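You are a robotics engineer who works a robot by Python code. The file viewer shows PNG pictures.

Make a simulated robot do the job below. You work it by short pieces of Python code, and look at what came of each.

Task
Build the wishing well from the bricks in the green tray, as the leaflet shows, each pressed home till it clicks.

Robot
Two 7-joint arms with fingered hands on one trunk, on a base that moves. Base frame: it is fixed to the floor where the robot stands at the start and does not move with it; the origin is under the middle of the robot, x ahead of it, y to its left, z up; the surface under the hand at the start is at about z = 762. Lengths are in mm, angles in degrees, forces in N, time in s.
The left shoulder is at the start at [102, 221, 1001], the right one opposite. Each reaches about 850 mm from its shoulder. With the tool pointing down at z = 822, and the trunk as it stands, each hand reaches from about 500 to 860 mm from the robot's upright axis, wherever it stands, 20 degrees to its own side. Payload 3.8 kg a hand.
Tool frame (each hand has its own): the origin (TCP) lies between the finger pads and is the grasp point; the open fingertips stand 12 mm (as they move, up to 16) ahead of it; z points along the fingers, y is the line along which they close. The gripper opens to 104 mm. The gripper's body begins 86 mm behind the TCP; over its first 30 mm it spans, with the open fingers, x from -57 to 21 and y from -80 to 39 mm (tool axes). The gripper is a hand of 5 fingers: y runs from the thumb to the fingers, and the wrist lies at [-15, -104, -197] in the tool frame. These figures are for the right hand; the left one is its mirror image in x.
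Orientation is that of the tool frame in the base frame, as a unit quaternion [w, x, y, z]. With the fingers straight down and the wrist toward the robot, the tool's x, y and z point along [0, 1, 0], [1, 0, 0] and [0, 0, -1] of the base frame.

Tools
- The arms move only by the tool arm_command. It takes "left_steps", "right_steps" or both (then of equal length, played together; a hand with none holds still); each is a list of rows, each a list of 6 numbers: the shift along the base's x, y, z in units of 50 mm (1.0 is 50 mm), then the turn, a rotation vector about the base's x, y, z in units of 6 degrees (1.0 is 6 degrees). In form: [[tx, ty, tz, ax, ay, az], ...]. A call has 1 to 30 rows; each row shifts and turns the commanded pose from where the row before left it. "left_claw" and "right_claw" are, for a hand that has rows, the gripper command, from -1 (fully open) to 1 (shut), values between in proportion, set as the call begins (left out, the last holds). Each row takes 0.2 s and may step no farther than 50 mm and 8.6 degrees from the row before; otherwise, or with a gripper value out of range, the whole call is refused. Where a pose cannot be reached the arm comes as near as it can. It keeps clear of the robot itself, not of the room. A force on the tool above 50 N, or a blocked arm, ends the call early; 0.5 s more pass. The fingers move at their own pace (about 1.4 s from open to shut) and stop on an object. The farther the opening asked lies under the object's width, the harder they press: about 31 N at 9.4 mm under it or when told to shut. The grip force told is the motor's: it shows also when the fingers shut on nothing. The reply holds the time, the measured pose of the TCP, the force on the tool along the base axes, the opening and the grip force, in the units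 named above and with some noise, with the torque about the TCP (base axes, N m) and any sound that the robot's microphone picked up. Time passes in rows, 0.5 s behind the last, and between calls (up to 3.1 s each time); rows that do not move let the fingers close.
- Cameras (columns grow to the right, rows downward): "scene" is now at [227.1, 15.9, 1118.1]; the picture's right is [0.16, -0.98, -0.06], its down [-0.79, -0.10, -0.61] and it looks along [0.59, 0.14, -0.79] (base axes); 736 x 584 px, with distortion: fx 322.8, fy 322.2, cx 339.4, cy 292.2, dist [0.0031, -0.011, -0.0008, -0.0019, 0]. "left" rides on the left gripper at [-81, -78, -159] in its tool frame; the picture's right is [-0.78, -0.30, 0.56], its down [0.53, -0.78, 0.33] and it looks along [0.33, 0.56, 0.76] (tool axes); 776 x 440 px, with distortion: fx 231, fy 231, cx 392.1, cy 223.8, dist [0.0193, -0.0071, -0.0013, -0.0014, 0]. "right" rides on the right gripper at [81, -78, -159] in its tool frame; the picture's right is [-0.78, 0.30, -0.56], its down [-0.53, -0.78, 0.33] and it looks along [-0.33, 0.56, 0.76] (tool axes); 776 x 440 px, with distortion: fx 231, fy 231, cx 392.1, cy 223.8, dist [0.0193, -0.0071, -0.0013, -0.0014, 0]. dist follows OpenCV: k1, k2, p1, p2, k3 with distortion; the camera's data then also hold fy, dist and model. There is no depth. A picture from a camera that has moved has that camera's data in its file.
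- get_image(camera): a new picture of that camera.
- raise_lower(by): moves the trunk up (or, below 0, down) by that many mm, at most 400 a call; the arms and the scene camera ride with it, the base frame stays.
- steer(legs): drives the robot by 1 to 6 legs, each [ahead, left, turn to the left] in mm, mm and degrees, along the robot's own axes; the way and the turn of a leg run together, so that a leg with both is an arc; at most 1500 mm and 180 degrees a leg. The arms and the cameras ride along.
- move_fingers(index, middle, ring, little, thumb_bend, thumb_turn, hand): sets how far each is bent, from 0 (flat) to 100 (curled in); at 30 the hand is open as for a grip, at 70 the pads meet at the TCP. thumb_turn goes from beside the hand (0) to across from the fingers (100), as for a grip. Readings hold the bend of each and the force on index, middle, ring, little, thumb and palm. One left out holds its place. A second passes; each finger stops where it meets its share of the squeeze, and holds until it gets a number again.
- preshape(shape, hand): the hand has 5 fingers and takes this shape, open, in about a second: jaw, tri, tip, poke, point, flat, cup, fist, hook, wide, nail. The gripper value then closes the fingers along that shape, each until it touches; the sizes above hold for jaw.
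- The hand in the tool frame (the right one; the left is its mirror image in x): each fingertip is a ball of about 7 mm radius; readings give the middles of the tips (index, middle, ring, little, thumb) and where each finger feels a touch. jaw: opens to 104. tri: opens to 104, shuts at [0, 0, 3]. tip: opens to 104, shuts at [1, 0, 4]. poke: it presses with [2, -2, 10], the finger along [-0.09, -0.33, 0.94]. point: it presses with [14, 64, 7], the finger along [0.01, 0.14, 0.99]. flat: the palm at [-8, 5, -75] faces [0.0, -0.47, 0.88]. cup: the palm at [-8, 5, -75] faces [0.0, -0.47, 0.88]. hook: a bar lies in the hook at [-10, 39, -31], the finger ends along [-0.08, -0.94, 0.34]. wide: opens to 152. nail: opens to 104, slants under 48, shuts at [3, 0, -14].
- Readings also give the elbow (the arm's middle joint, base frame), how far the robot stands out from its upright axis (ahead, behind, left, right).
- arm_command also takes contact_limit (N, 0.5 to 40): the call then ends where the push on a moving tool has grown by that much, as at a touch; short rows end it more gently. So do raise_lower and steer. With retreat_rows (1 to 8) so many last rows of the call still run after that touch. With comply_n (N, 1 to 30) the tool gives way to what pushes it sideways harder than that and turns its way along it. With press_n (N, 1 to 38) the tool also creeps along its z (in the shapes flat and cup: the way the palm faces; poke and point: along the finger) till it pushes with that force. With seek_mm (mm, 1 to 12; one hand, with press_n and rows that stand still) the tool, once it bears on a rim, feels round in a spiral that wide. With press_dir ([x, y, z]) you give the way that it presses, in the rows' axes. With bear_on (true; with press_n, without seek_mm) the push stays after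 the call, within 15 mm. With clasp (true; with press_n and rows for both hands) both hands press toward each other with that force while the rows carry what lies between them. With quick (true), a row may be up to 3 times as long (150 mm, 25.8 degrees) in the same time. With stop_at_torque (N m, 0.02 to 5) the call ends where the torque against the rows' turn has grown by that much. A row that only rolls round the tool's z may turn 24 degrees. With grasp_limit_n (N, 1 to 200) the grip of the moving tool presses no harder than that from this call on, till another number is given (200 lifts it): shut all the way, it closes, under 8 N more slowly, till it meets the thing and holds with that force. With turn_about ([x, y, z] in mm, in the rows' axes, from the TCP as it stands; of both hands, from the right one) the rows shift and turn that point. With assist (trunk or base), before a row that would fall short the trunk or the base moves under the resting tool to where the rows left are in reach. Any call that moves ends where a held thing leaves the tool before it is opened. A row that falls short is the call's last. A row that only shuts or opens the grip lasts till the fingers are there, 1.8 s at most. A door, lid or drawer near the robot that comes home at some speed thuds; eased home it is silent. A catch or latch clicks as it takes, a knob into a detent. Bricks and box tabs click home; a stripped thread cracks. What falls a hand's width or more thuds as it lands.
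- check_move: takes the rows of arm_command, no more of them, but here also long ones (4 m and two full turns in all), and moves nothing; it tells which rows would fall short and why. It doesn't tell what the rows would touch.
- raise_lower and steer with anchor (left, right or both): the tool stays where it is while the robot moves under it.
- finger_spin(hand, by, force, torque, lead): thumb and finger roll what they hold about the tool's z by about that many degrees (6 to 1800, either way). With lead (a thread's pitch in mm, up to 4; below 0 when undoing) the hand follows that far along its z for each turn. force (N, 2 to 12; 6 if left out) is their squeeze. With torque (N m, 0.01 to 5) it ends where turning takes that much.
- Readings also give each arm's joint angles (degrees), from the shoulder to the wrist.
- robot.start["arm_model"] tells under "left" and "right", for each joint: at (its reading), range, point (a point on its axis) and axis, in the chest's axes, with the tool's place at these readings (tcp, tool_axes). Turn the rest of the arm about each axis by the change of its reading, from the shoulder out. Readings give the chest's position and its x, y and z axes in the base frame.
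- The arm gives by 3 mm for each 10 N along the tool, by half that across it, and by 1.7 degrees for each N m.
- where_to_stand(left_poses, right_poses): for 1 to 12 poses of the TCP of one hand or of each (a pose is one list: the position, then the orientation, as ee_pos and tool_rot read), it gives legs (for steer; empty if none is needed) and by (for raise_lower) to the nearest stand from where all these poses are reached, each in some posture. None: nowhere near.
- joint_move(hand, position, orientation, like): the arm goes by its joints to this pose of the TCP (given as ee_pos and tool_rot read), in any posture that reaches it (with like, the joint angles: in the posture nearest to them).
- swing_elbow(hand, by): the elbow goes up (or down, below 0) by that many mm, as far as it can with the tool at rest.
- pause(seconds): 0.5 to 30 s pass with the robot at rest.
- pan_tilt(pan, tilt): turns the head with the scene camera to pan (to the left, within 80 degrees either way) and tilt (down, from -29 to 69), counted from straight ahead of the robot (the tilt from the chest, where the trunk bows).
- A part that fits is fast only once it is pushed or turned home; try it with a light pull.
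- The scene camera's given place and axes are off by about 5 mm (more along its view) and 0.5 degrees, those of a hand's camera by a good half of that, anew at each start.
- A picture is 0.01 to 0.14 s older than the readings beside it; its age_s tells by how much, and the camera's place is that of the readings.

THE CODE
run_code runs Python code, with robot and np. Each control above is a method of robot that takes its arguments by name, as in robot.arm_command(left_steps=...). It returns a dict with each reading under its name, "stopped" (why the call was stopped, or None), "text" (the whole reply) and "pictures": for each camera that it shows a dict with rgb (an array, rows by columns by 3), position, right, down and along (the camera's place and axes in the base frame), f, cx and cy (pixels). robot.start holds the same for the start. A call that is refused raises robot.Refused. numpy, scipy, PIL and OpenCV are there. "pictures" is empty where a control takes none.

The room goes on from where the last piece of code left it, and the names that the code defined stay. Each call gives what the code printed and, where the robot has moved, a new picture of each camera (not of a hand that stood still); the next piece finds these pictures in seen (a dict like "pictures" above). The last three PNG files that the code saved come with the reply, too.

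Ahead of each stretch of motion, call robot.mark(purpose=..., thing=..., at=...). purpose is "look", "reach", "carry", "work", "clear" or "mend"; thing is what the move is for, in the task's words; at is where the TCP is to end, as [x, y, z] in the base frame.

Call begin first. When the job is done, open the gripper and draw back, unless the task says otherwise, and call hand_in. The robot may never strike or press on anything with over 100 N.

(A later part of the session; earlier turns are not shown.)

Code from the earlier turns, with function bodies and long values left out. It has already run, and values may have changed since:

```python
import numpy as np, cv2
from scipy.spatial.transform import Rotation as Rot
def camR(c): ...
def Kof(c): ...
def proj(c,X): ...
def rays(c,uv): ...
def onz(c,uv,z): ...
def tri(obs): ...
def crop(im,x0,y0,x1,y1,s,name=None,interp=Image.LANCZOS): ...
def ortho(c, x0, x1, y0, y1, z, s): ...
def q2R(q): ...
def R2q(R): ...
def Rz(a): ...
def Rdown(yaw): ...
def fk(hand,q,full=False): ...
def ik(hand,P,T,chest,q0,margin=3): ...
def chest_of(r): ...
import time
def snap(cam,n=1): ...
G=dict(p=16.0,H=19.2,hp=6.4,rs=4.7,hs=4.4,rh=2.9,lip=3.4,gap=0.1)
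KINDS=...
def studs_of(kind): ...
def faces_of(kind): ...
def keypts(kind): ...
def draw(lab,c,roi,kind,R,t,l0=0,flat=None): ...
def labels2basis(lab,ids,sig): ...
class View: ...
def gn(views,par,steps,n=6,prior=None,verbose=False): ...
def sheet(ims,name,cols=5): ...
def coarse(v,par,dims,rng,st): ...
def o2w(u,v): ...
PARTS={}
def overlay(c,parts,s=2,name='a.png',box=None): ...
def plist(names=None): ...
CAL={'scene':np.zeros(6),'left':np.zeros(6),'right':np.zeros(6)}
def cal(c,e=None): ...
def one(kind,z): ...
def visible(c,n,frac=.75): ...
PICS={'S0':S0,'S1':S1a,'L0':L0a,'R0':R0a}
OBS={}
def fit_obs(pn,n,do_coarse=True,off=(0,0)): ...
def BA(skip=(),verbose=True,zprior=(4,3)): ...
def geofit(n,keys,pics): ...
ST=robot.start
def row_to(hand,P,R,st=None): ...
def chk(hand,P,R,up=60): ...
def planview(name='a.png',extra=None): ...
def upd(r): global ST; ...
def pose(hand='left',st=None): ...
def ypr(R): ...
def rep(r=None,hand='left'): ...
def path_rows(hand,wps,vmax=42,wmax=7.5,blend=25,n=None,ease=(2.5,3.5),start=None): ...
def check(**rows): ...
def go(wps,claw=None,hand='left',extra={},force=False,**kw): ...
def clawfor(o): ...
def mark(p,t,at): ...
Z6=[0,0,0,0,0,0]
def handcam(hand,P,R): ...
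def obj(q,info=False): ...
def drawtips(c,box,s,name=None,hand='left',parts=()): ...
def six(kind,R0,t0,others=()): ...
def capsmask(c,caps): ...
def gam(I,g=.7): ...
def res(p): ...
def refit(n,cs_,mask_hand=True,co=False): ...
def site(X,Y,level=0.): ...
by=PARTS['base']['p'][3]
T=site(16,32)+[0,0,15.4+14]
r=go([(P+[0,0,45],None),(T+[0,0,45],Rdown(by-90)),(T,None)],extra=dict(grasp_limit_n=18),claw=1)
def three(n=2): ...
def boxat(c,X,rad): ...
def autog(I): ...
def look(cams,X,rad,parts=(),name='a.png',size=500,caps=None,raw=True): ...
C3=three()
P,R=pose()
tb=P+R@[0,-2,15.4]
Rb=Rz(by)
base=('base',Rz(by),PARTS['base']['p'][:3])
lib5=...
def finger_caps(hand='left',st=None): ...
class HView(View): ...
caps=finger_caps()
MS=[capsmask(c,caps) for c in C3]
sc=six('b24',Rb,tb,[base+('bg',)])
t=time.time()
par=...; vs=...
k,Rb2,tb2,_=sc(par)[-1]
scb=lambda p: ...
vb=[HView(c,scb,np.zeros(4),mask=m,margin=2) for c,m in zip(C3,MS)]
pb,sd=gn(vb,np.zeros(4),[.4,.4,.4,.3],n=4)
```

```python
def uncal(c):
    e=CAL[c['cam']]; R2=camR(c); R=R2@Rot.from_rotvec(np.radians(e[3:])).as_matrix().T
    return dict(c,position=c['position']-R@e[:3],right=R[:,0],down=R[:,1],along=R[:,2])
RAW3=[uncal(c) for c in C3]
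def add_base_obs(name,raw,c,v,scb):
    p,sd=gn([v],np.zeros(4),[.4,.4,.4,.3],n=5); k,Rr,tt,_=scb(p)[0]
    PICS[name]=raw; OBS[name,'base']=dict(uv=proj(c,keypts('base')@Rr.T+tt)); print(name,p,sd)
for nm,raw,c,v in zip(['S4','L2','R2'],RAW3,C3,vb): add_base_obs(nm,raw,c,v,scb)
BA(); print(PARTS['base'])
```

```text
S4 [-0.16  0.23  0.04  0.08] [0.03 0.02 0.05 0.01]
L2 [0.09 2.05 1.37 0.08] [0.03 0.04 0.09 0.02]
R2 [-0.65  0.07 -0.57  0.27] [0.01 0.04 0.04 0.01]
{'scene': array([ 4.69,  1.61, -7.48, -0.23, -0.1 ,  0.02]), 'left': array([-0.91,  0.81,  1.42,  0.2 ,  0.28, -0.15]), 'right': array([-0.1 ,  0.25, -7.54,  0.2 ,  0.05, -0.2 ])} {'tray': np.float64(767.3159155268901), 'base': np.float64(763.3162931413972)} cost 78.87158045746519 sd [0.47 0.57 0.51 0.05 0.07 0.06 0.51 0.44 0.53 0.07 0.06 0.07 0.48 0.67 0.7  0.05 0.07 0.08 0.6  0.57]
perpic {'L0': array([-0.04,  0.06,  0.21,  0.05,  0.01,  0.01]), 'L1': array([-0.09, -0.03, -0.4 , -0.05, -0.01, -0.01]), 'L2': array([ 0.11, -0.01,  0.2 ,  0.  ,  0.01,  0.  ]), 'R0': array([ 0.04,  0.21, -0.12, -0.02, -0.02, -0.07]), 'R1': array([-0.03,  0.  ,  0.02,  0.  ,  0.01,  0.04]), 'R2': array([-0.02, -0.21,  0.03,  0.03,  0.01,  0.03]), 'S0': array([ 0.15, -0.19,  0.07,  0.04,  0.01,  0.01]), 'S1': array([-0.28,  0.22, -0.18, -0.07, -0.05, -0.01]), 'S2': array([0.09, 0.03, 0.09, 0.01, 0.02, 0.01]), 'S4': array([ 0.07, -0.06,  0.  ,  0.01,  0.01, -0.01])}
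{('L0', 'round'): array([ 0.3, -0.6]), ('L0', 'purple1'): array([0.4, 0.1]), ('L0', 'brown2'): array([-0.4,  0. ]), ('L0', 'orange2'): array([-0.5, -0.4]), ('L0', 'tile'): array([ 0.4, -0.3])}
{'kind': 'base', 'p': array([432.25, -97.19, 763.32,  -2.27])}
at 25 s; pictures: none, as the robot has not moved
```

```python
lib6=r'''
BUILT=[]   # (name,kind,X,Y,level,yaw)
def model(d=np.zeros(4),role='fit',cam=None):
    b=PARTS['base']['p']; t=b[:3]+d[:3]; y=b[3]+d[3]
    L=[('base',Rz(y),t,role)]; items=[]
    for n,k,X,Y,lv,yw in BUILT:
        tt=t+Rz(y)@[X,Y,0]+[0,0,G['hp']+lv]
        dist=0
        if cam is not None:
            nx,ny,_=KINDS[k]; e=Rz(y+yw).T@(cam['position']-tt); dist=np.hypot(max(abs(e[0])-nx*8,0),max(abs(e[1])-ny*8,0))
        items.append((round(lv),-dist,(k,Rz(y+yw),tt,role)))
    items.sort(key=lambda a:a[:2])
    if cam is not None:   # order neighbours of a level by the plane that parts them
        out=[]
        for lv in sorted({i[0] for i in items}):
            g=[i[2] for i in items if i[0]==lv]
            def behind(A,B):
                Rm=Rz(y); e=Rm.T@(cam['position']-t)
                def bb(Q):
                    nx,ny,_=KINDS[Q[0]]; c=Rm.T@(Q[2]-t); h=np.abs(Rm.T@Q[1]@[nx*8,ny*8,0]); return c-h,c+h
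                (a0,a1),(b0,b1)=bb(A),bb(B); v=[]
                for k in(0,1):
                    if a1[k]<=b0[k]+.5: v.append(e[k]>a1[k])
                    elif b1[k]<=a0[k]+.5: v.append(e[k]<b1[k])
                return len(v)>0 and all(v)
            while g:
                i=next((i for i,A in enumerate(g) if not any(behind(B,A) for j,B in enumerate(g) if j!=i)),0); out.append(g.pop(i))
        return L+out
    return L+[i[2] for i in items]
def nudge(c,w):
    R=camR(c)@Rot.from_rotvec(np.radians(w)).as_matrix(); return dict(c,right=R[:,0],down=R[:,1],along=R[:,2])
def align(C,MS,held=None,update=True,verbose=True):
    hm=[(held[0],held[1],held[2],'mask')] if held else []
    vb=[HView(c,(lambda p,c=c:model(p,'fit',c)+hm),np.zeros(4),mask=m,margin=2) for c,m in zip(C,MS)]
    st=[.4,.4,.4,.3]; N=[]
    pb=np.zeros(4)
    for it in range(5):
        N=[v.normal(pb,st) if v.ok else (np.zeros((4,4)),np.zeros(4)) for v in vb]; Hs=sum(n[0] for n in N)+np.eye(4); d=np.linalg.solve(Hs,sum(n[1] for n in N))*1.25; last=pb.copy(); pb=pb+np.clip(d,-2,2)
        if abs(d).max()<.25: break
    out=[]; sh=[]
    for c,(h,g) in zip(C,N):
        if h[0,0]==0: out.append(c); sh.append(None); continue
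        e=site(0,0)-c['position']; e/=np.linalg.norm(e); Hh=h[:3,:3]+np.outer(e,e)*1e5+np.eye(3)*2
        s=np.linalg.solve(Hh,(g-h@(pb-last))[:3])*1.2; sh.append(s); out.append(dict(c,position=c['position']-s))
    if verbose: print('model shift',pb,'per camera',sh)
    if update:
        PARTS['base']['p']=PARTS['base']['p']+pb*[1,1,0,1]; out=[dict(c,position=c['position']-[0,0,pb[2]]) for c in out]
    return out,pb
def fit_held(C,MS,kind,Rb,tb,reps=3,co=True,prior=(6,6,4,4,4,6),name='a.png',bg=True):
    par=np.zeros(6); st=[.4,.4,.4,1.2,1.,1.]
    mk=lambda par:[v for v in [HView(c,six(kind,Rb,tb,model(role='bg',cam=c) if bg else []),par,mask=m,margin=2) for c,m in zip(C,MS)] if v.ok]
    if co:
        vs=[v for v in [HView(c,six(kind,Rb,tb),par,mask=m,margin=4) for c,m in zip(C,MS)] if v.ok]; f=lambda p:sum(v.cost(p) for v in vs)
        for dims,vals in [((0,1),(-3.6,-1.8,0,1.8,3.6)),((2,5),(-2.5,0,2.5)),((0,1),(-1,0,1))]:
            c_=[]
            for a in vals:
                for b in vals:
                    p=par.copy(); p[list(dims)]+=[a,b]; c_.append((f(p),p))
            par=min(c_,key=lambda a:a[0])[1]
    for k in range(reps):
        vs=mk(par); old=par; par,sd=gn(vs,par,st,n=4,prior=(prior,np.zeros(6)))
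        if abs((par-old)/st).max()<.4: break
    k,R2,t2,_=six(kind,Rb,tb)(par)[-1]; print('fit',par,'sd',sd,'views',len(vs))
    return R2,t2
HELD={}
def measure(kind,target,Rt,co=True,name='a.png',rad=55,upd_model=True,**kw):
    global CC
    P,R=pose(); Rb=R@HELD['R']; tb=P+R@HELD['t']
    C=three(1); caps=finger_caps(); MS=[capsmask(c,caps) for c in C]
    C,pb=align(C,MS,(kind,Rb,tb),update=upd_model); CC=C
    R2,t2=fit_held(C,MS,kind,Rb,tb,co=co,**kw)
    HELD['R']=R.T@R2; HELD['t']=R.T@(t2-P)
    T=site(*target); Rt=Rz(PARTS['base']['p'][3]+Rt)
    print('piece - site',Rz(PARTS['base']['p'][3]).T@(t2-T),'turn err',np.degrees(Rot.from_matrix(R2@Rt.T).as_rotvec()),'in tool',HELD['t'],np.degrees(Rot.from_matrix(HELD['R']@(np.round(HELD['R'])).T).as_rotvec()))
    A=[];B=[]
    for c in C:
        bx=boxat(c,t2+[0,0,6],rad); s=500/(bx[2]-bx[0])+1e-6; c2=dict(c,rgb=c['rgb'].copy()); c2['rgb'][bx[1]:bx[3],bx[0]:bx[2]]=autog(c['rgb'][bx[1]:bx[3],bx[0]:bx[2]])
        A.append(overlay(c2,model(cam=c)+[(kind,R2,t2)],s,None,bx)[:500,:500])
    sheet(A,name,3)
    return R2,t2
def tool_for(target,yaw,dz=0,off=(0,0)):
    y=PARTS['base']['p'][3]; R=Rz(y+yaw)@HELD['R'].T
    return site(*target)+Rz(y)@[off[0],off[1],dz]-R@HELD['t'],R
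'''
open('lib6.py','w').write(lib6); exec(lib6)
P,R=pose(); HELD['R']=R.T@Rb2; HELD['t']=R.T@(tb2-P)
t=time.time(); measure('b24',(16,32,0),0); print(time.time()-t)
print(tool_for((16,32,0),0)[0],ypr(tool_for((16,32,0),0)[1]))
```

```text
model shift [-0.13  0.16 -0.46  0.06] per camera [array([ 0.12, -0.1 ,  0.09]), array([-0.02,  0.25, -0.16]), array([-0.15, -0.  , -0.03])]
fit [-0.35 -0.27  1.51  0.3   0.9   0.15] sd [0.04 0.07 0.05 0.15 0.11 0.08] views 3
piece - site [-0.82  4.06 16.33] turn err [ 3.59 -0.3  -2.13] in tool [-0.76 -4.49 14.85] [ 3.59 -0.07  1.94]
12.531137704849243
[450.09 -69.23 784.22] [-90.27  -3.59   0.01]
at 25 s; pictures: a.png
```

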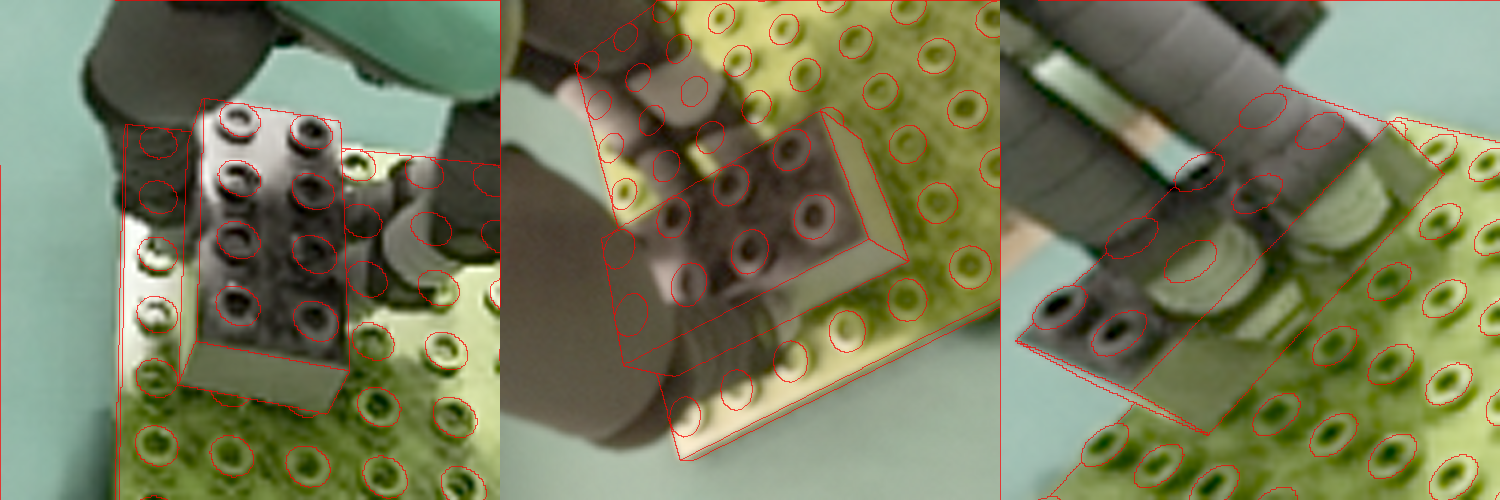

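```python
def where(target):
    P,R=pose(); print('   piece-site (if no slip)',Rz(PARTS['base']['p'][3]).T@(P+R@HELD['t']-site(*target)))
tg=(16,32,0)
P1,R1=tool_for(tg,0,8)
r=go([(P1,R1)],n=4); where(tg)
P2,R2=tool_for(tg,0,-1)
r=go([(P2,R2)],n=4,ease=(.1,.1),extra=dict(contact_limit=5)); where(tg); print(r['left_fingertips'])
```

```text
t=26.4 stopped=None P=[449.5 -69.6 791.2] yaw,tilt=[-89.89  -3.78   0.11] F=[-0.1, -0.1, -0.2] T=[0.01, -0.01, -0.06] open=17.1 grip=18.8 ff=[9.7, 9.3, 0.0, 0.0, 19.0, 0.0]
   > left_touch: [[-8.8, 13.4, 3.6], [8.0, 13.1, 7.6], -, -, [0.0, -18.1, 3.6]]
   > left joints allow a turn about the tool's z of: [160.0, -170.0]
   piece-site (if no slip) [-0.63 -0.45  6.97]
t=27.8 stopped=stopped in row 4 (left hand): the force on the tool changed by as much as was asked; the commanded pose now lies on the row's line, as far along as the tool got P=[448.8 -68.6 787.1] yaw,tilt=[-90.46  -3.21   0.01] F=[-0.1, -0.1, 0.6] T=[0.02, 0.0, -0.03] open=17.3 grip=17.6 ff=[9.2, 9.9, 0.1, 0.0, 19.3, 0.0]
   > left_touch: [[-9.2, 13.1, 4.0], [8.8, 14.6, 8.0], -, -, [0.1, -18.0, 2.6]]
   > left joints allow a turn about the tool's z of: [160.0, -170.0]
   > stopped in row 4 (left hand): the force on the tool changed by as much as was asked; the commanded pose now lies on the row's line, as far along as the tool got
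   piece-site (if no slip) [-1.3   0.68  2.91]
[[-9.6, 14.4, 4.2], [8.5, 15.3, 3.6], [24.3, -5.1, -65.4], [37.1, -6.0, -71.5], [-0.5, -19.4, 3.6]]
at 28 s; pictures: scene, left
```

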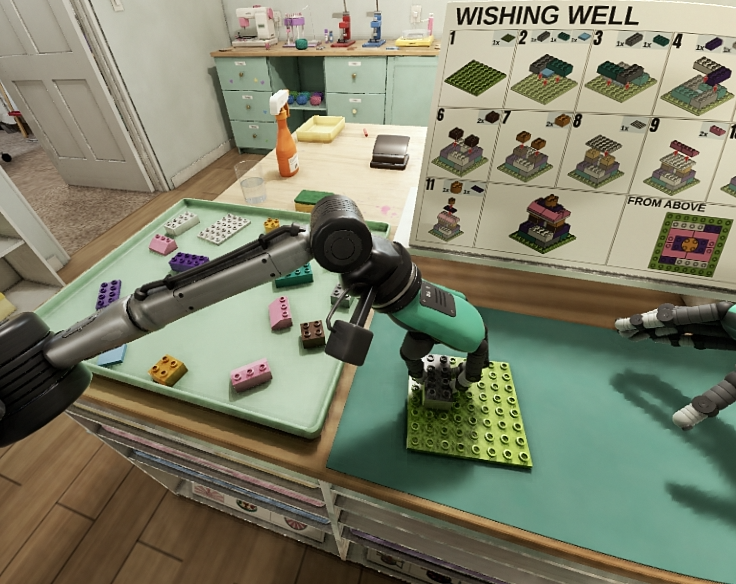

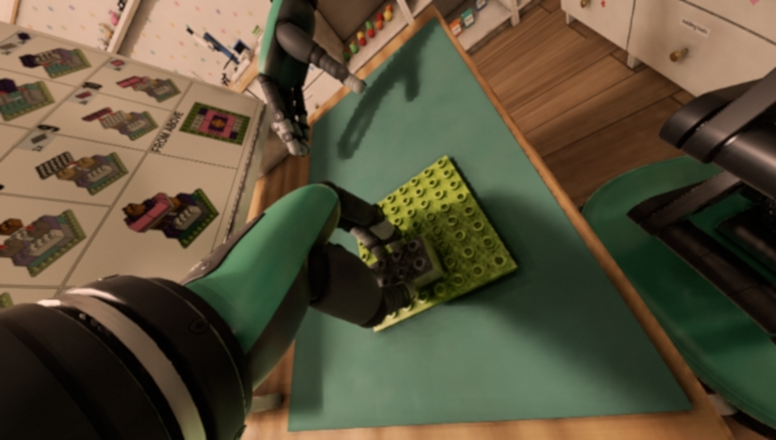

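```python
measure('b24',tg,0,co=False);
```

```text
model shift [ 0.05 -0.07 -0.53 -0.04] per camera [array([ 0.06, -0.09,  0.06]), array([ 0.31,  0.46, -0.2 ]), array([-0.16,  0.01, -0.02])]
fit [ 1.58 -0.76  1.08  0.23 -0.75  0.11] sd [0.05 0.07 0.06 0.16 0.13 0.09] views 3
piece - site [0.24 0.06 3.99] turn err [ 0.62 -0.76 -0.04] in tool [ 0.83 -3.69 13.81] [3.84 0.68 1.85]
at 28 s; pictures: a.png
```

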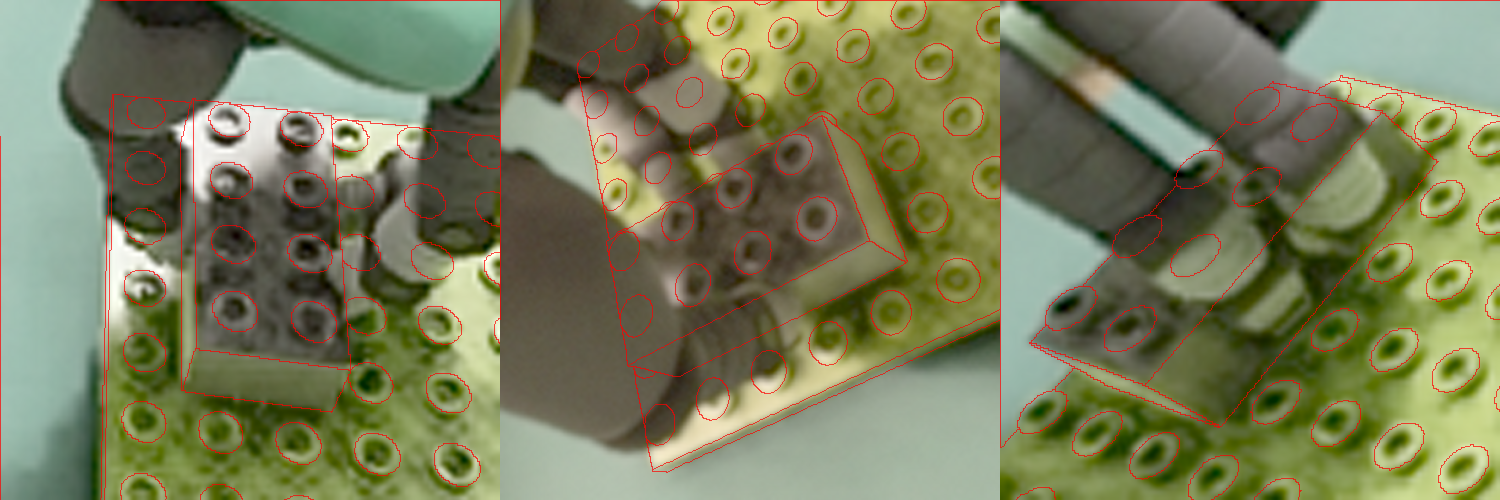

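```python
mark('work','grey 2x4 brick',tool_for(tg,0)[0])
r=upd(robot.arm_command(left_steps=[Z6]*5,press_n=20,press_dir=[0,0,-1])); rep(r); where(tg); print(r['left_fingertips'])
measure('b24',tg,0,co=False);
```

```text
t=29.1 stopped=None P=[448.8 -69.8 784. ] yaw,tilt=[-90.46  -3.55  -0.1 ] F=[0.2, 2.8, 17.4] T=[0.12, -0.04, 0.02] open=17.3 grip=18.0 ff=[9.2, 10.4, 0.1, 0.1, 25.1, 0.1]
   > left_mean force: [0.06, 1.66, 14.15]
   > left_touch: [[-9.2, 13.3, 4.5], [5.5, 12.8, 8.6], -, -, [-0.6, -19.5, 3.7]]
   > right_mean force: [0.08, -0.16, -0.29]
   > left joints allow a turn about the tool's z of: [160.0, -170.0]
   > heard: click
   piece-site (if no slip) [ 0.32 -1.22  0.87]
[[-9.6, 14.4, 4.2], [7.9, 15.1, 3.8], [24.3, -5.1, -65.4], [37.1, -6.0, -71.5], [-0.5, -19.4, 3.6]]
model shift [ 0.48 -0.35 -0.96  0.05] per camera [array([-0.09,  0.08, -0.07]), array([ 0.14, -0.08,  0.11]), array([0.02, 0.02, 0.03])]
fit [ 0.8   0.87  0.4   0.68 -0.1   0.16] sd [0.05 0.08 0.07 0.18 0.15 0.1 ] views 3
piece - site [0.62 0.   1.27] turn err [ 0.95 -0.96  0.07] in tool [ 1.63 -4.54 13.36] [4.52 0.76 1.69]
at 29 s; pictures: scene, left, a.png
```

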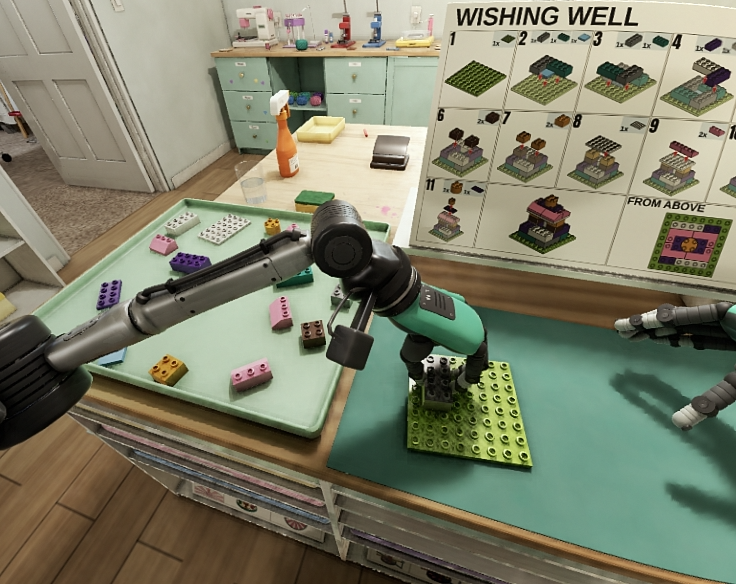

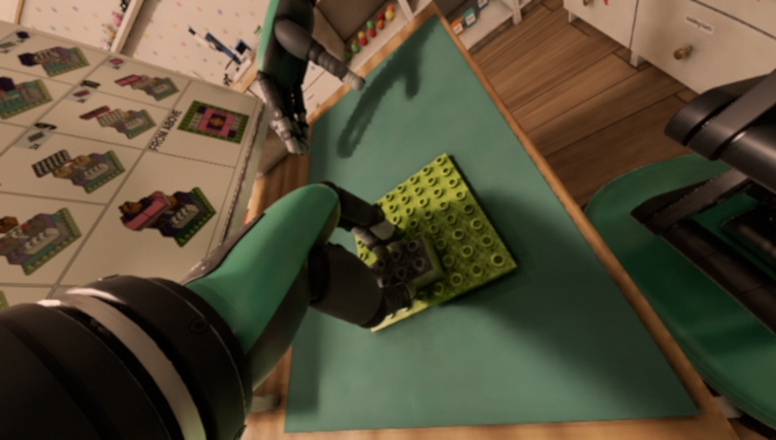

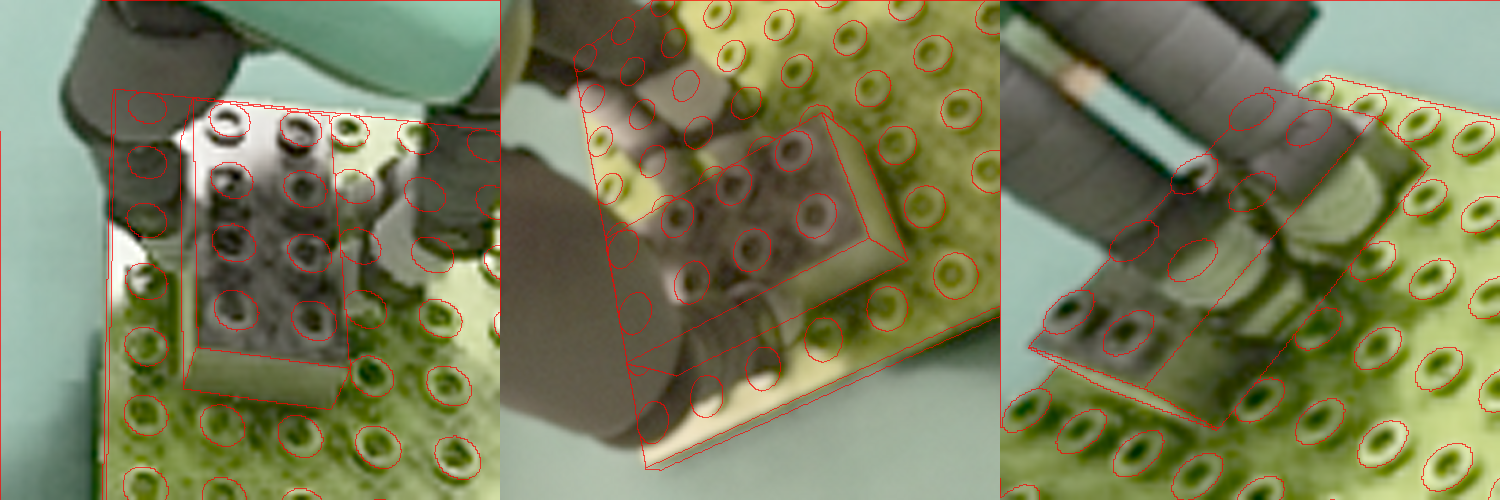

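```python
r=upd(robot.pause(seconds=0.5)) if False else None
P,R=pose()
mark('clear','grey 2x4 brick',P+[0,40,70])
rows=[Z6,Z6]+path_rows('left',[(P+[0,0,35],None),([450,120,865],Rdown(-80))],vmax=35)
r=upd(robot.arm_command(left_steps=rows,left_claw=clawfor(46))); rep(r)
BUILT.append(('A','b24',16,32,0,0)); PLACED={'grey2':PARTS.pop('grey2')}
for k in [k for k in OBS if k[1]=='grey2']: OBS.pop(k)
tl=PARTS['tile']['p']
mark('reach','blue tile',[tl[0],tl[1],775])
r=upd(robot.preshape(shape='nail',hand='left')); rep(r); print(r['left_fingertips'],r['left_bend'])
r=go([([tl[0]+8,tl[1]-15,820],Rdown(tl[3]-90))],claw=clawfor(42)); print(r['left_fingertips'],r['left_bend'])
```

```text
t=33.7 stopped=None P=[449.2 121.4 857.4] yaw,tilt=[-80.02  -0.02   0.23] F=[-0.5, -0.2, 0.7] T=[0.0, 0.02, 0.03] open=46.2 grip=0.1 ff=[0.0, 0.2, 0.0, 0.0, 0.1, 0.1]
   > left joints allow a turn about the tool's z of: [160.0, -200.0]
t=34.6 stopped=None P=[449.2 121.1 857.3] yaw,tilt=[-80.13   0.09   0.24] F=[0.2, 0.6, 0.2] T=[0.04, 0.01, 0.03] open=104.2 grip=0.1 ff=[0.0, 0.0, 0.1, 0.1, 0.0, 0.1]
[[0.3, 59.5, 2.2], [9.2, -4.8, -44.3], [25.2, -6.6, -55.1], [36.0, -8.1, -62.2], [0.2, -59.2, 1.9]] [30.0, 91.0, 95.0, 96.0, 30.0, 98.0]
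t=36.9 stopped=None P=[460.2 362.8 818.8] yaw,tilt=[-66.68   0.     0.  ] F=[-0.1, 0.5, -1.0] T=[0.02, -0.03, 0.0] open=42.1 grip=0.1 ff=[0.1, 0.0, 0.0, 0.0, 0.0, 0.1]
   > left joints allow a turn about the tool's z of: [140.0, -130.0]
[[-1.2, 28.2, -14.3], [8.9, -3.4, -47.0], [25.2, -6.6, -55.1], [36.0, -8.1, -62.2], [-1.5, -29.5, -15.5]] [63.0, 93.0, 95.0, 96.0, 41.0, 100.0]
at 37 s; pictures: scene, left
```

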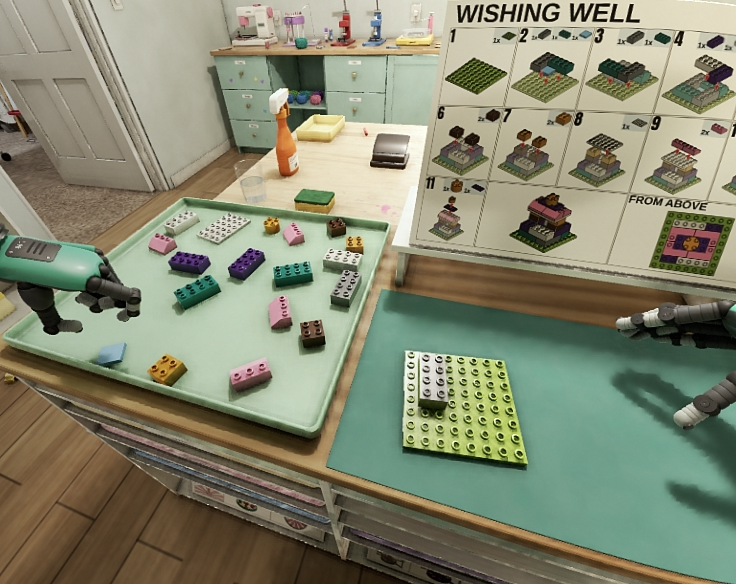

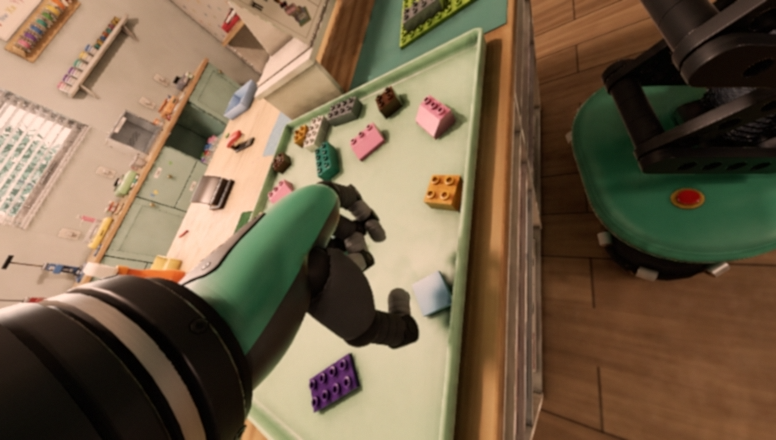

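```python
C=three(2); cs,cl,cr=C
def refit_model(C,MS=None,rng=8):
    MS=MS or [None]*len(C)
    vs=[HView(c,(lambda p,c=c:model(p,'fit',c)),np.zeros(4),mask=m,margin=8) for c,m in zip(C,MS)]
    f=lambda p:sum(v.cost(np.array(p,float)) for v in vs)
    b=min(([a,b,0,0] for a in np.arange(-rng,rng+1,2) for b in np.arange(-rng,rng+1,2)),key=f); b=min(([b[0],b[1],0,y] for y in(-3,-2,-1,0,1,2,3)),key=f)
    PARTS['base']['p']=PARTS['base']['p']+b
    for k in range(2): align(C,MS)
    print('base',PARTS['base']['p'])
for k in [k for k in OBS if k[1]=='base']: pass
BASE0=PARTS['base']['p'].copy()
refit_model([cs,cr],rng=6)
look([cs,cr],site(0,0),80,model(cam=cs),'a.png',raw=False)
drawtips(uncal(cs),[0,240,170,390],7,'b.png'); drawtips(uncal(cl),[310,170,490,360],5.5,'c.png');
```

```text
model shift [ 0.18  0.23 -0.7   0.29] per camera [array([0.22, 0.2 , 0.07]), array([-0.06, -0.  , -0.01])]
model shift [ 0.09  0.09 -0.75  0.06] per camera [array([0.24, 0.17, 0.09]), array([-0.07, -0.  , -0.02])]
base [434.91 -93.13 763.32  -1.84]
at 37 s; pictures: a.png, b.png, c.png
```

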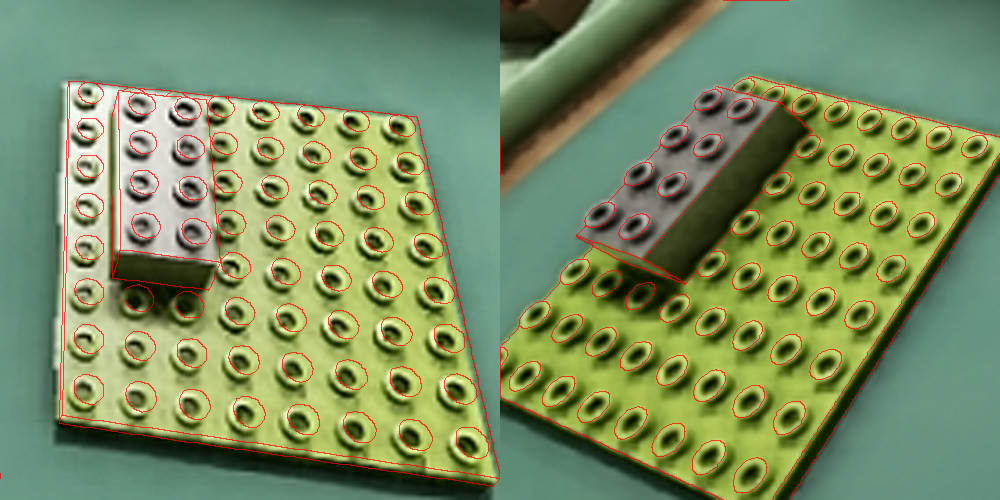

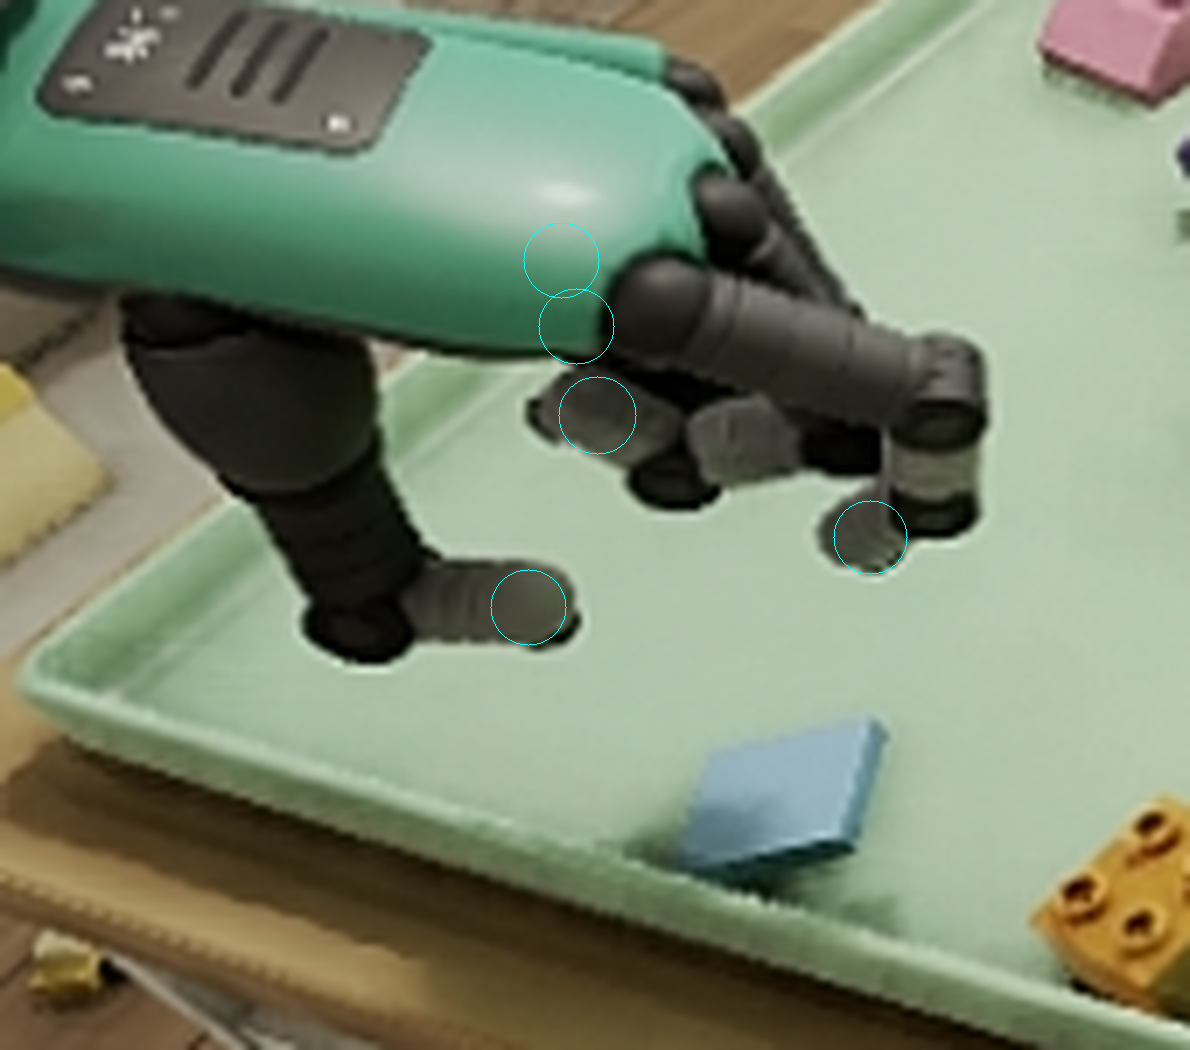

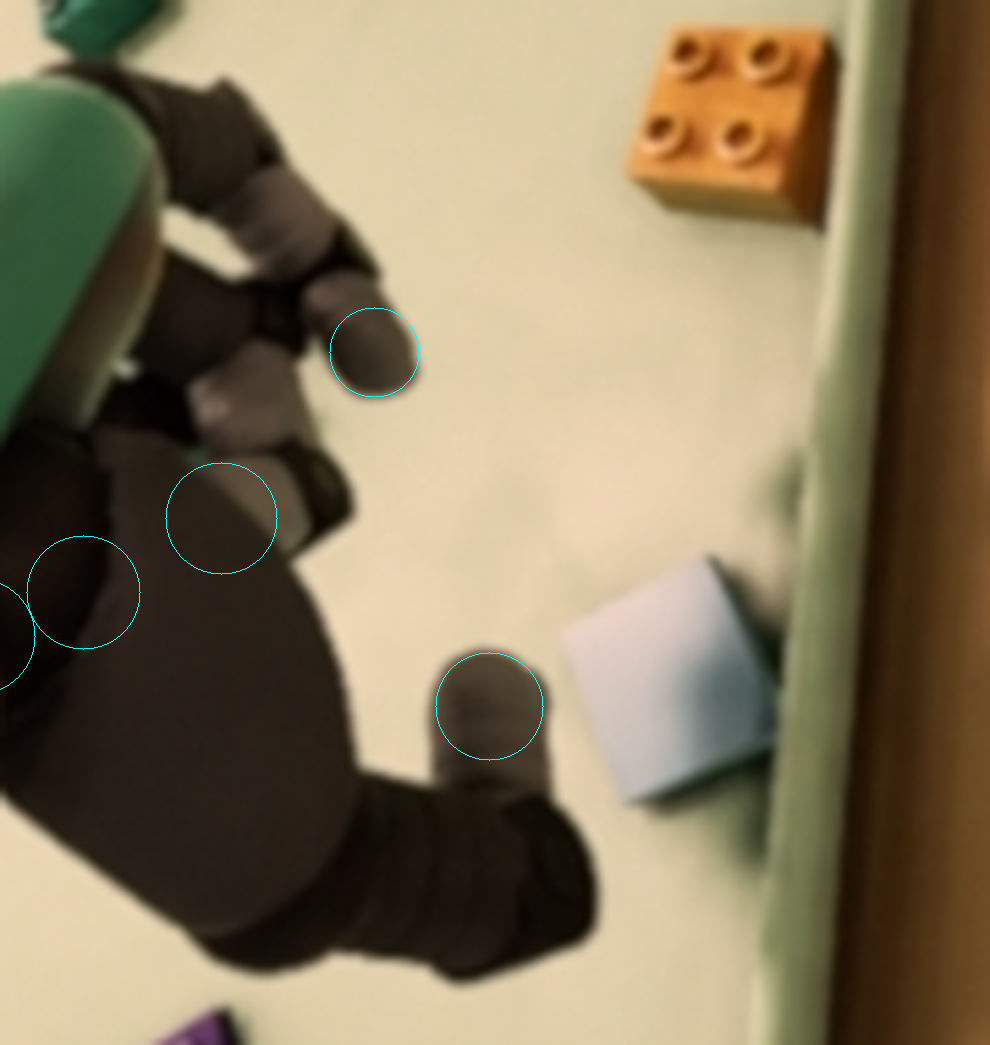

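```python
P,R=pose()
def S_(u,v): return (u/7-.5,240+v/7-.5)
def L_(u,v): return (310+u/5.5-.5,170+v/5.5-.5)
for nm,a,b in [('thumb IP hub side',(365,630),(562,868)),('index DIP hub side',(932,517),(358,250)),('index PIP hub',(945,420),(245,118))]:
    X,e=tri([(cs,S_(*a)),(cl,L_(*b))]); print(nm,R.T@(X-P),e)
# rim: top edges in both pictures
for z in(780,783,786):
    a=onz(cs,[S_(300,782),S_(1000,995)],z); b=onz(cl,[L_(880,100),L_(800,950)],z); n=np.array([.985,-.1727,0]); print(z,(a-tl[:3])@n,(b-tl[:3])@n)
par,ims=refit('tile',[uncal(cs),uncal(cl)],mask_hand=False); PARTS['tile']['p'][[0,1,3]]=par
par,ims2=refit('orange2',[uncal(cs),uncal(cl)],mask_hand=False)
# height of the clicked brick
Rb=Rz(PARTS['base']['p'][3]); A_=BUILT.pop(); CA,_=align([cs,cr],[None,None],('b24',Rb,site(16,32)),update=False)
R2,t2=fit_held(CA,[None,None],'b24',Rb,site(16,32),co=False); BUILT.append(A_)
sheet(ims+ims2,'a.png',4)
```

```text
thumb IP hub side [ -6.64 -51.45 -21.93] [array([-0.3,  0.6]), array([-1.3, -0.2])]
index DIP hub side [ -6.63  42.42 -20.12] [array([-0.1,  0.4]), array([-0.6, -0. ])]
index PIP hub [ -8.35  55.59 -43.4 ] [array([-0. ,  0.1]), array([-0.2, -0. ])]
780 [-27.82 -26.92] [-30.1  -29.75]
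783 [-28.88 -27.99] [-31.12 -30.77]
786 [-29.94 -29.06] [-32.14 -31.79]
tile was [450.64 378.03  23.07] now [450.95 378.52  23.41] [0.06 0.05 0.15]
orange2 was [431.   278.5  -20.65] now [430.34 279.27 -20.24] [0.02 0.03 0.11]
model shift [ 0.07 -0.13 -0.76 -0.07] per camera [array([0.36, 0.17, 0.16]), array([-0.12, -0.  , -0.03])]
fit [-0.51  0.81 -0.82  0.08 -0.29 -0.31] sd [0.03 0.04 0.03 0.11 0.06 0.05] views 2
at 37 s; pictures: a.png
```

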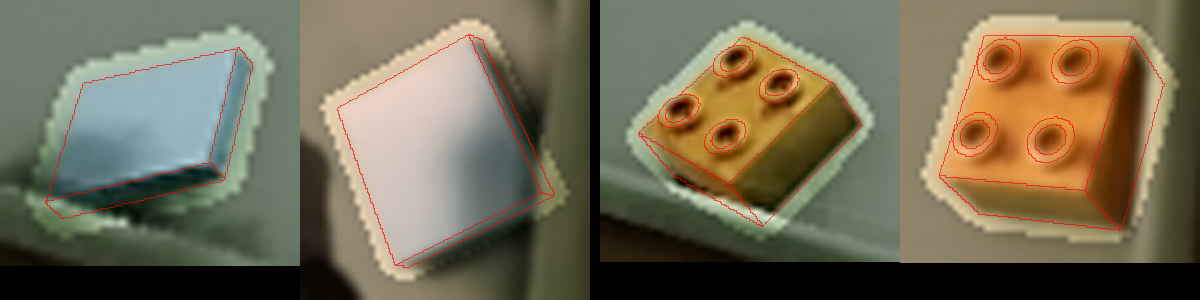

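```python
tl=PARTS['tile']['p']; Rt=Rdown(tl[3]-90); d=Rt[:,1]; nrim=np.array([.985,-.1727,0])
th=np.array(ST['left_fingertips'][4])
Pd=np.array([tl[0],tl[1],0])+6*d-Rt@[th[0],th[1],0]
mark('reach','blue tile',[Pd[0],Pd[1],765])
r=go([([Pd[0],Pd[1],790],Rt),([Pd[0],Pd[1],770],Rt)],vmax=18)
r=upd(robot.arm_command(left_steps=[[0,0,-.05,0,0,0]]*4,contact_limit=1.5)); rep(r); print(r['left_fingertips'])
C=three(1); look(C[:2],tl[:3],55,plist(['tile']))
```

```text
t=38.3 stopped=None P=[467.3 346.7 771.6] yaw,tilt=[-66.68  -0.02   0.11] F=[-0.9, 0.8, 0.0] T=[0.02, -0.01, -0.01] open=42.1 grip=0.1 ff=[0.0, 0.1, 0.0, 0.0, 0.0, 0.0]
   > left joints allow a turn about the tool's z of: [140.0, -140.0]
t=39.5 stopped=None P=[465.5 346.9 763.8] yaw,tilt=[-66.82   0.22   0.05] F=[-0.9, -0.6, 4.8] T=[0.13, 0.04, 0.01] open=42.1 grip=0.0 ff=[0.1, 0.1, 0.0, 0.0, 0.6, 0.0]
   > left_touch: [-, -, -, -, [1.1, -26.9, -9.5]]
   > left joints allow a turn about the tool's z of: [140.0, -140.0]
[[-1.2, 28.2, -14.3], [8.9, -3.4, -47.0], [25.2, -6.6, -55.1], [35.8, -8.0, -60.7], [-1.5, -29.5, -15.5]]
at 40 s; pictures: scene, left, a.png
```

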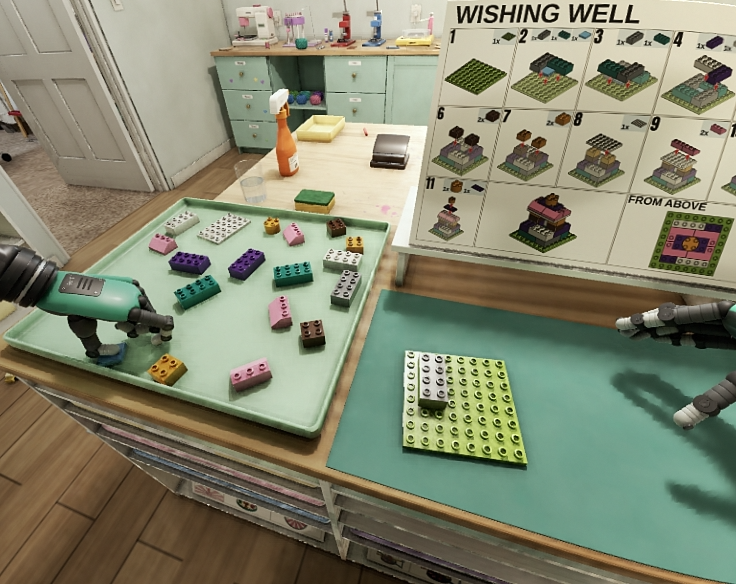

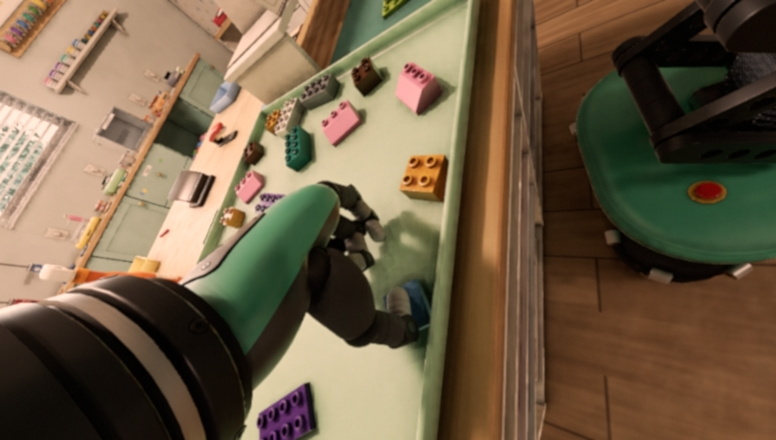

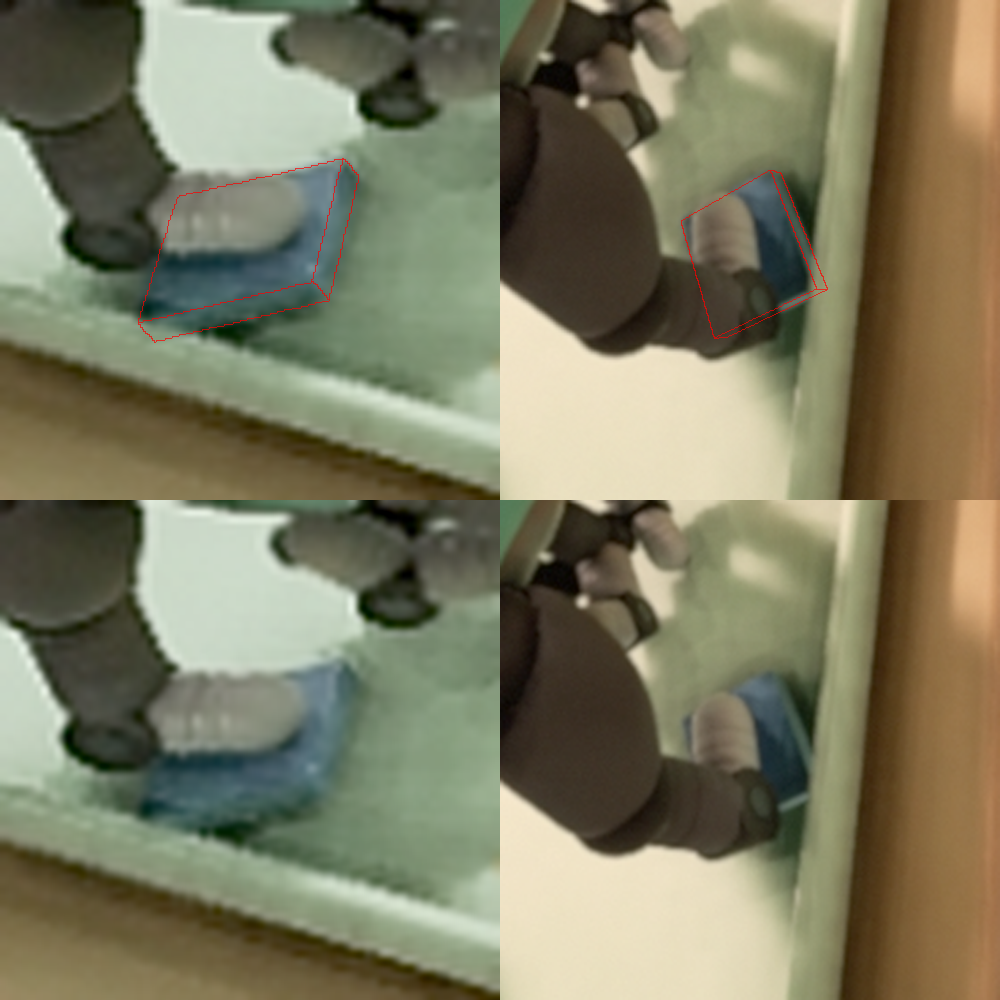

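```python
P,R=pose()
mark('work','blue tile',P+26*nrim)
rows=path_rows('left',[(P+26*nrim,None)],n=6,ease=(1.5,1.5))
r=upd(robot.arm_command(left_steps=rows)); rep(r)
C=three(1); look(C[:2],tl[:3]+26*nrim,55,[('tile',Rz(tl[3]),tl[:3]+26*nrim)])
```

```text
t=41.0 stopped=None P=[492.  342.5 761.7] yaw,tilt=[-66.82   0.2    0.16] F=[0.1, 0.5, 2.5] T=[-0.03, 0.03, 0.01] open=42.2 grip=0.1 ff=[0.0, 0.0, 0.0, 0.0, 0.0, 0.1]
   > left joints allow a turn about the tool's z of: [140.0, -190.0]
at 41 s; pictures: scene, left, a.png
```

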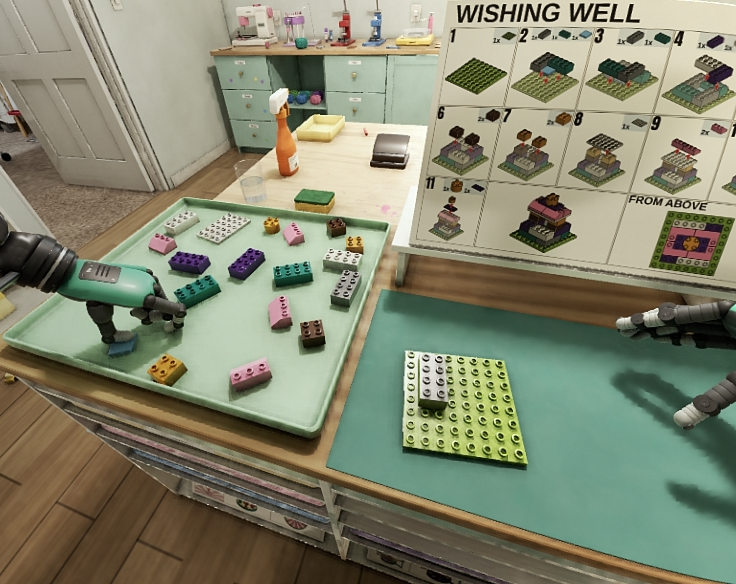

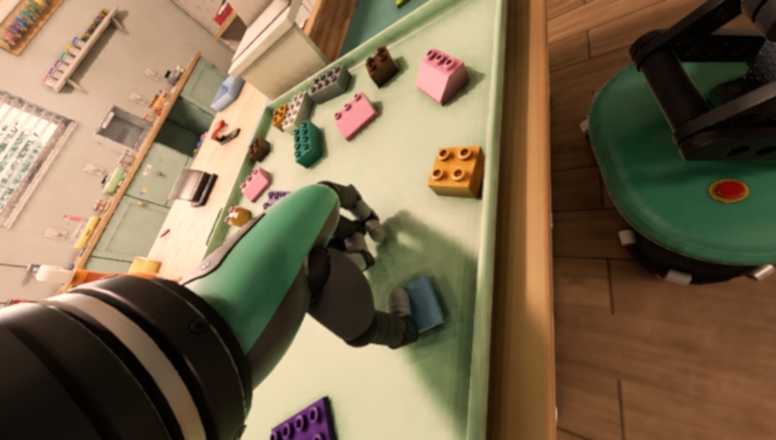

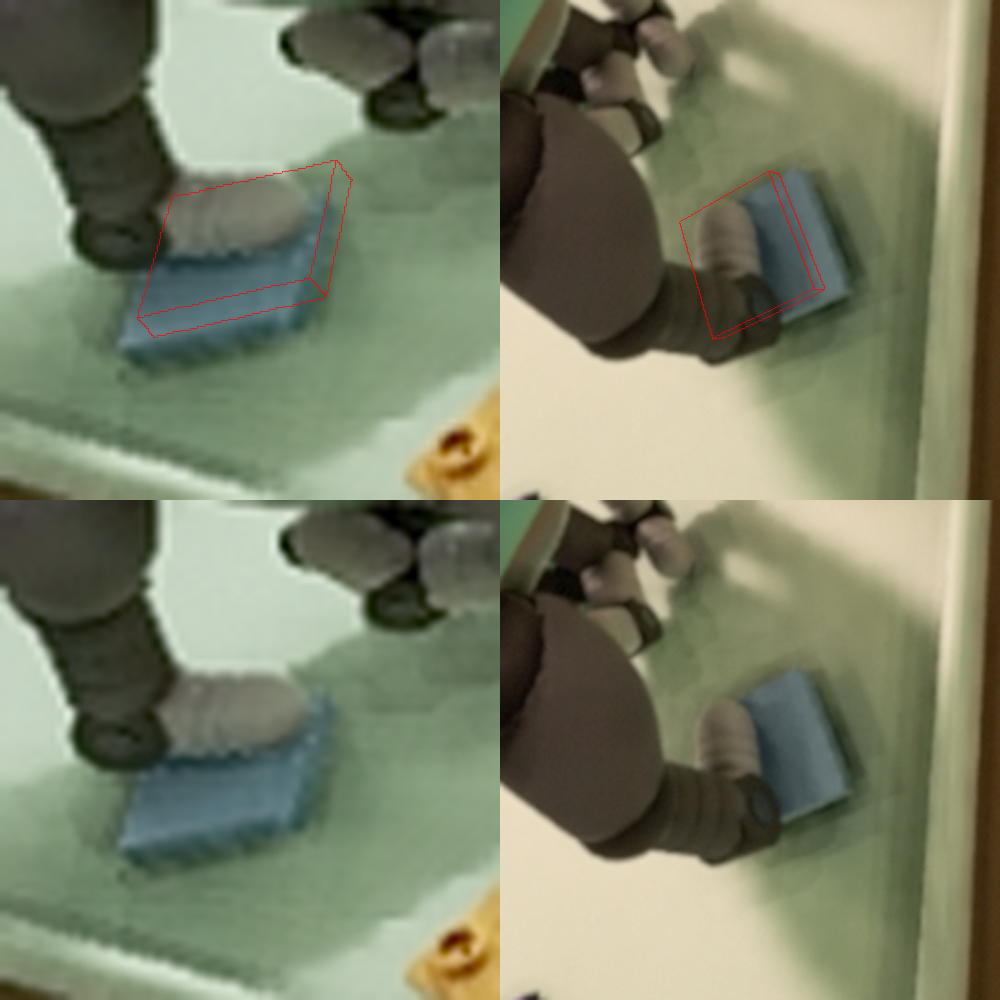

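```python
P,R=pose(); tl=PARTS['tile']['p']; tl[:3]+=18*nrim
tips=np.array(ST['left_fingertips']); mid=(tips[0]+tips[4])/2
Pg=np.array([tl[0],tl[1],0])-Rt@[mid[0],mid[1],0]
mark('reach','blue tile',[Pg[0],Pg[1],759])
r=go([(P+[0,0,12],None),([Pg[0],Pg[1],774],Rt)],vmax=14,blend=6)
C=three(1)
par,ims=refit('tile',[uncal(c) for c in C[:2]],mask_hand=False,co=True); PARTS['tile']['p'][[0,1,3]]=par
look(C[:2],tl[:3],65,plist(['tile']))
```

```text
t=42.8 stopped=None P=[470.8 374.6 773.9] yaw,tilt=[-66.35  -0.34  -0.07] F=[0.0, 0.1, -0.5] T=[-0.04, -0.01, -0.02] open=42.2 grip=0.1 ff=[0.0, 0.0, 0.1, 0.0, 0.1, 0.0]
   > left joints allow a turn about the tool's z of: [130.0, -140.0]
tile was [468.68 375.42  23.41] now [468.39 374.48  31.11] [0.11 0.11 0.44]
at 43 s; pictures: scene, left, a.png
```

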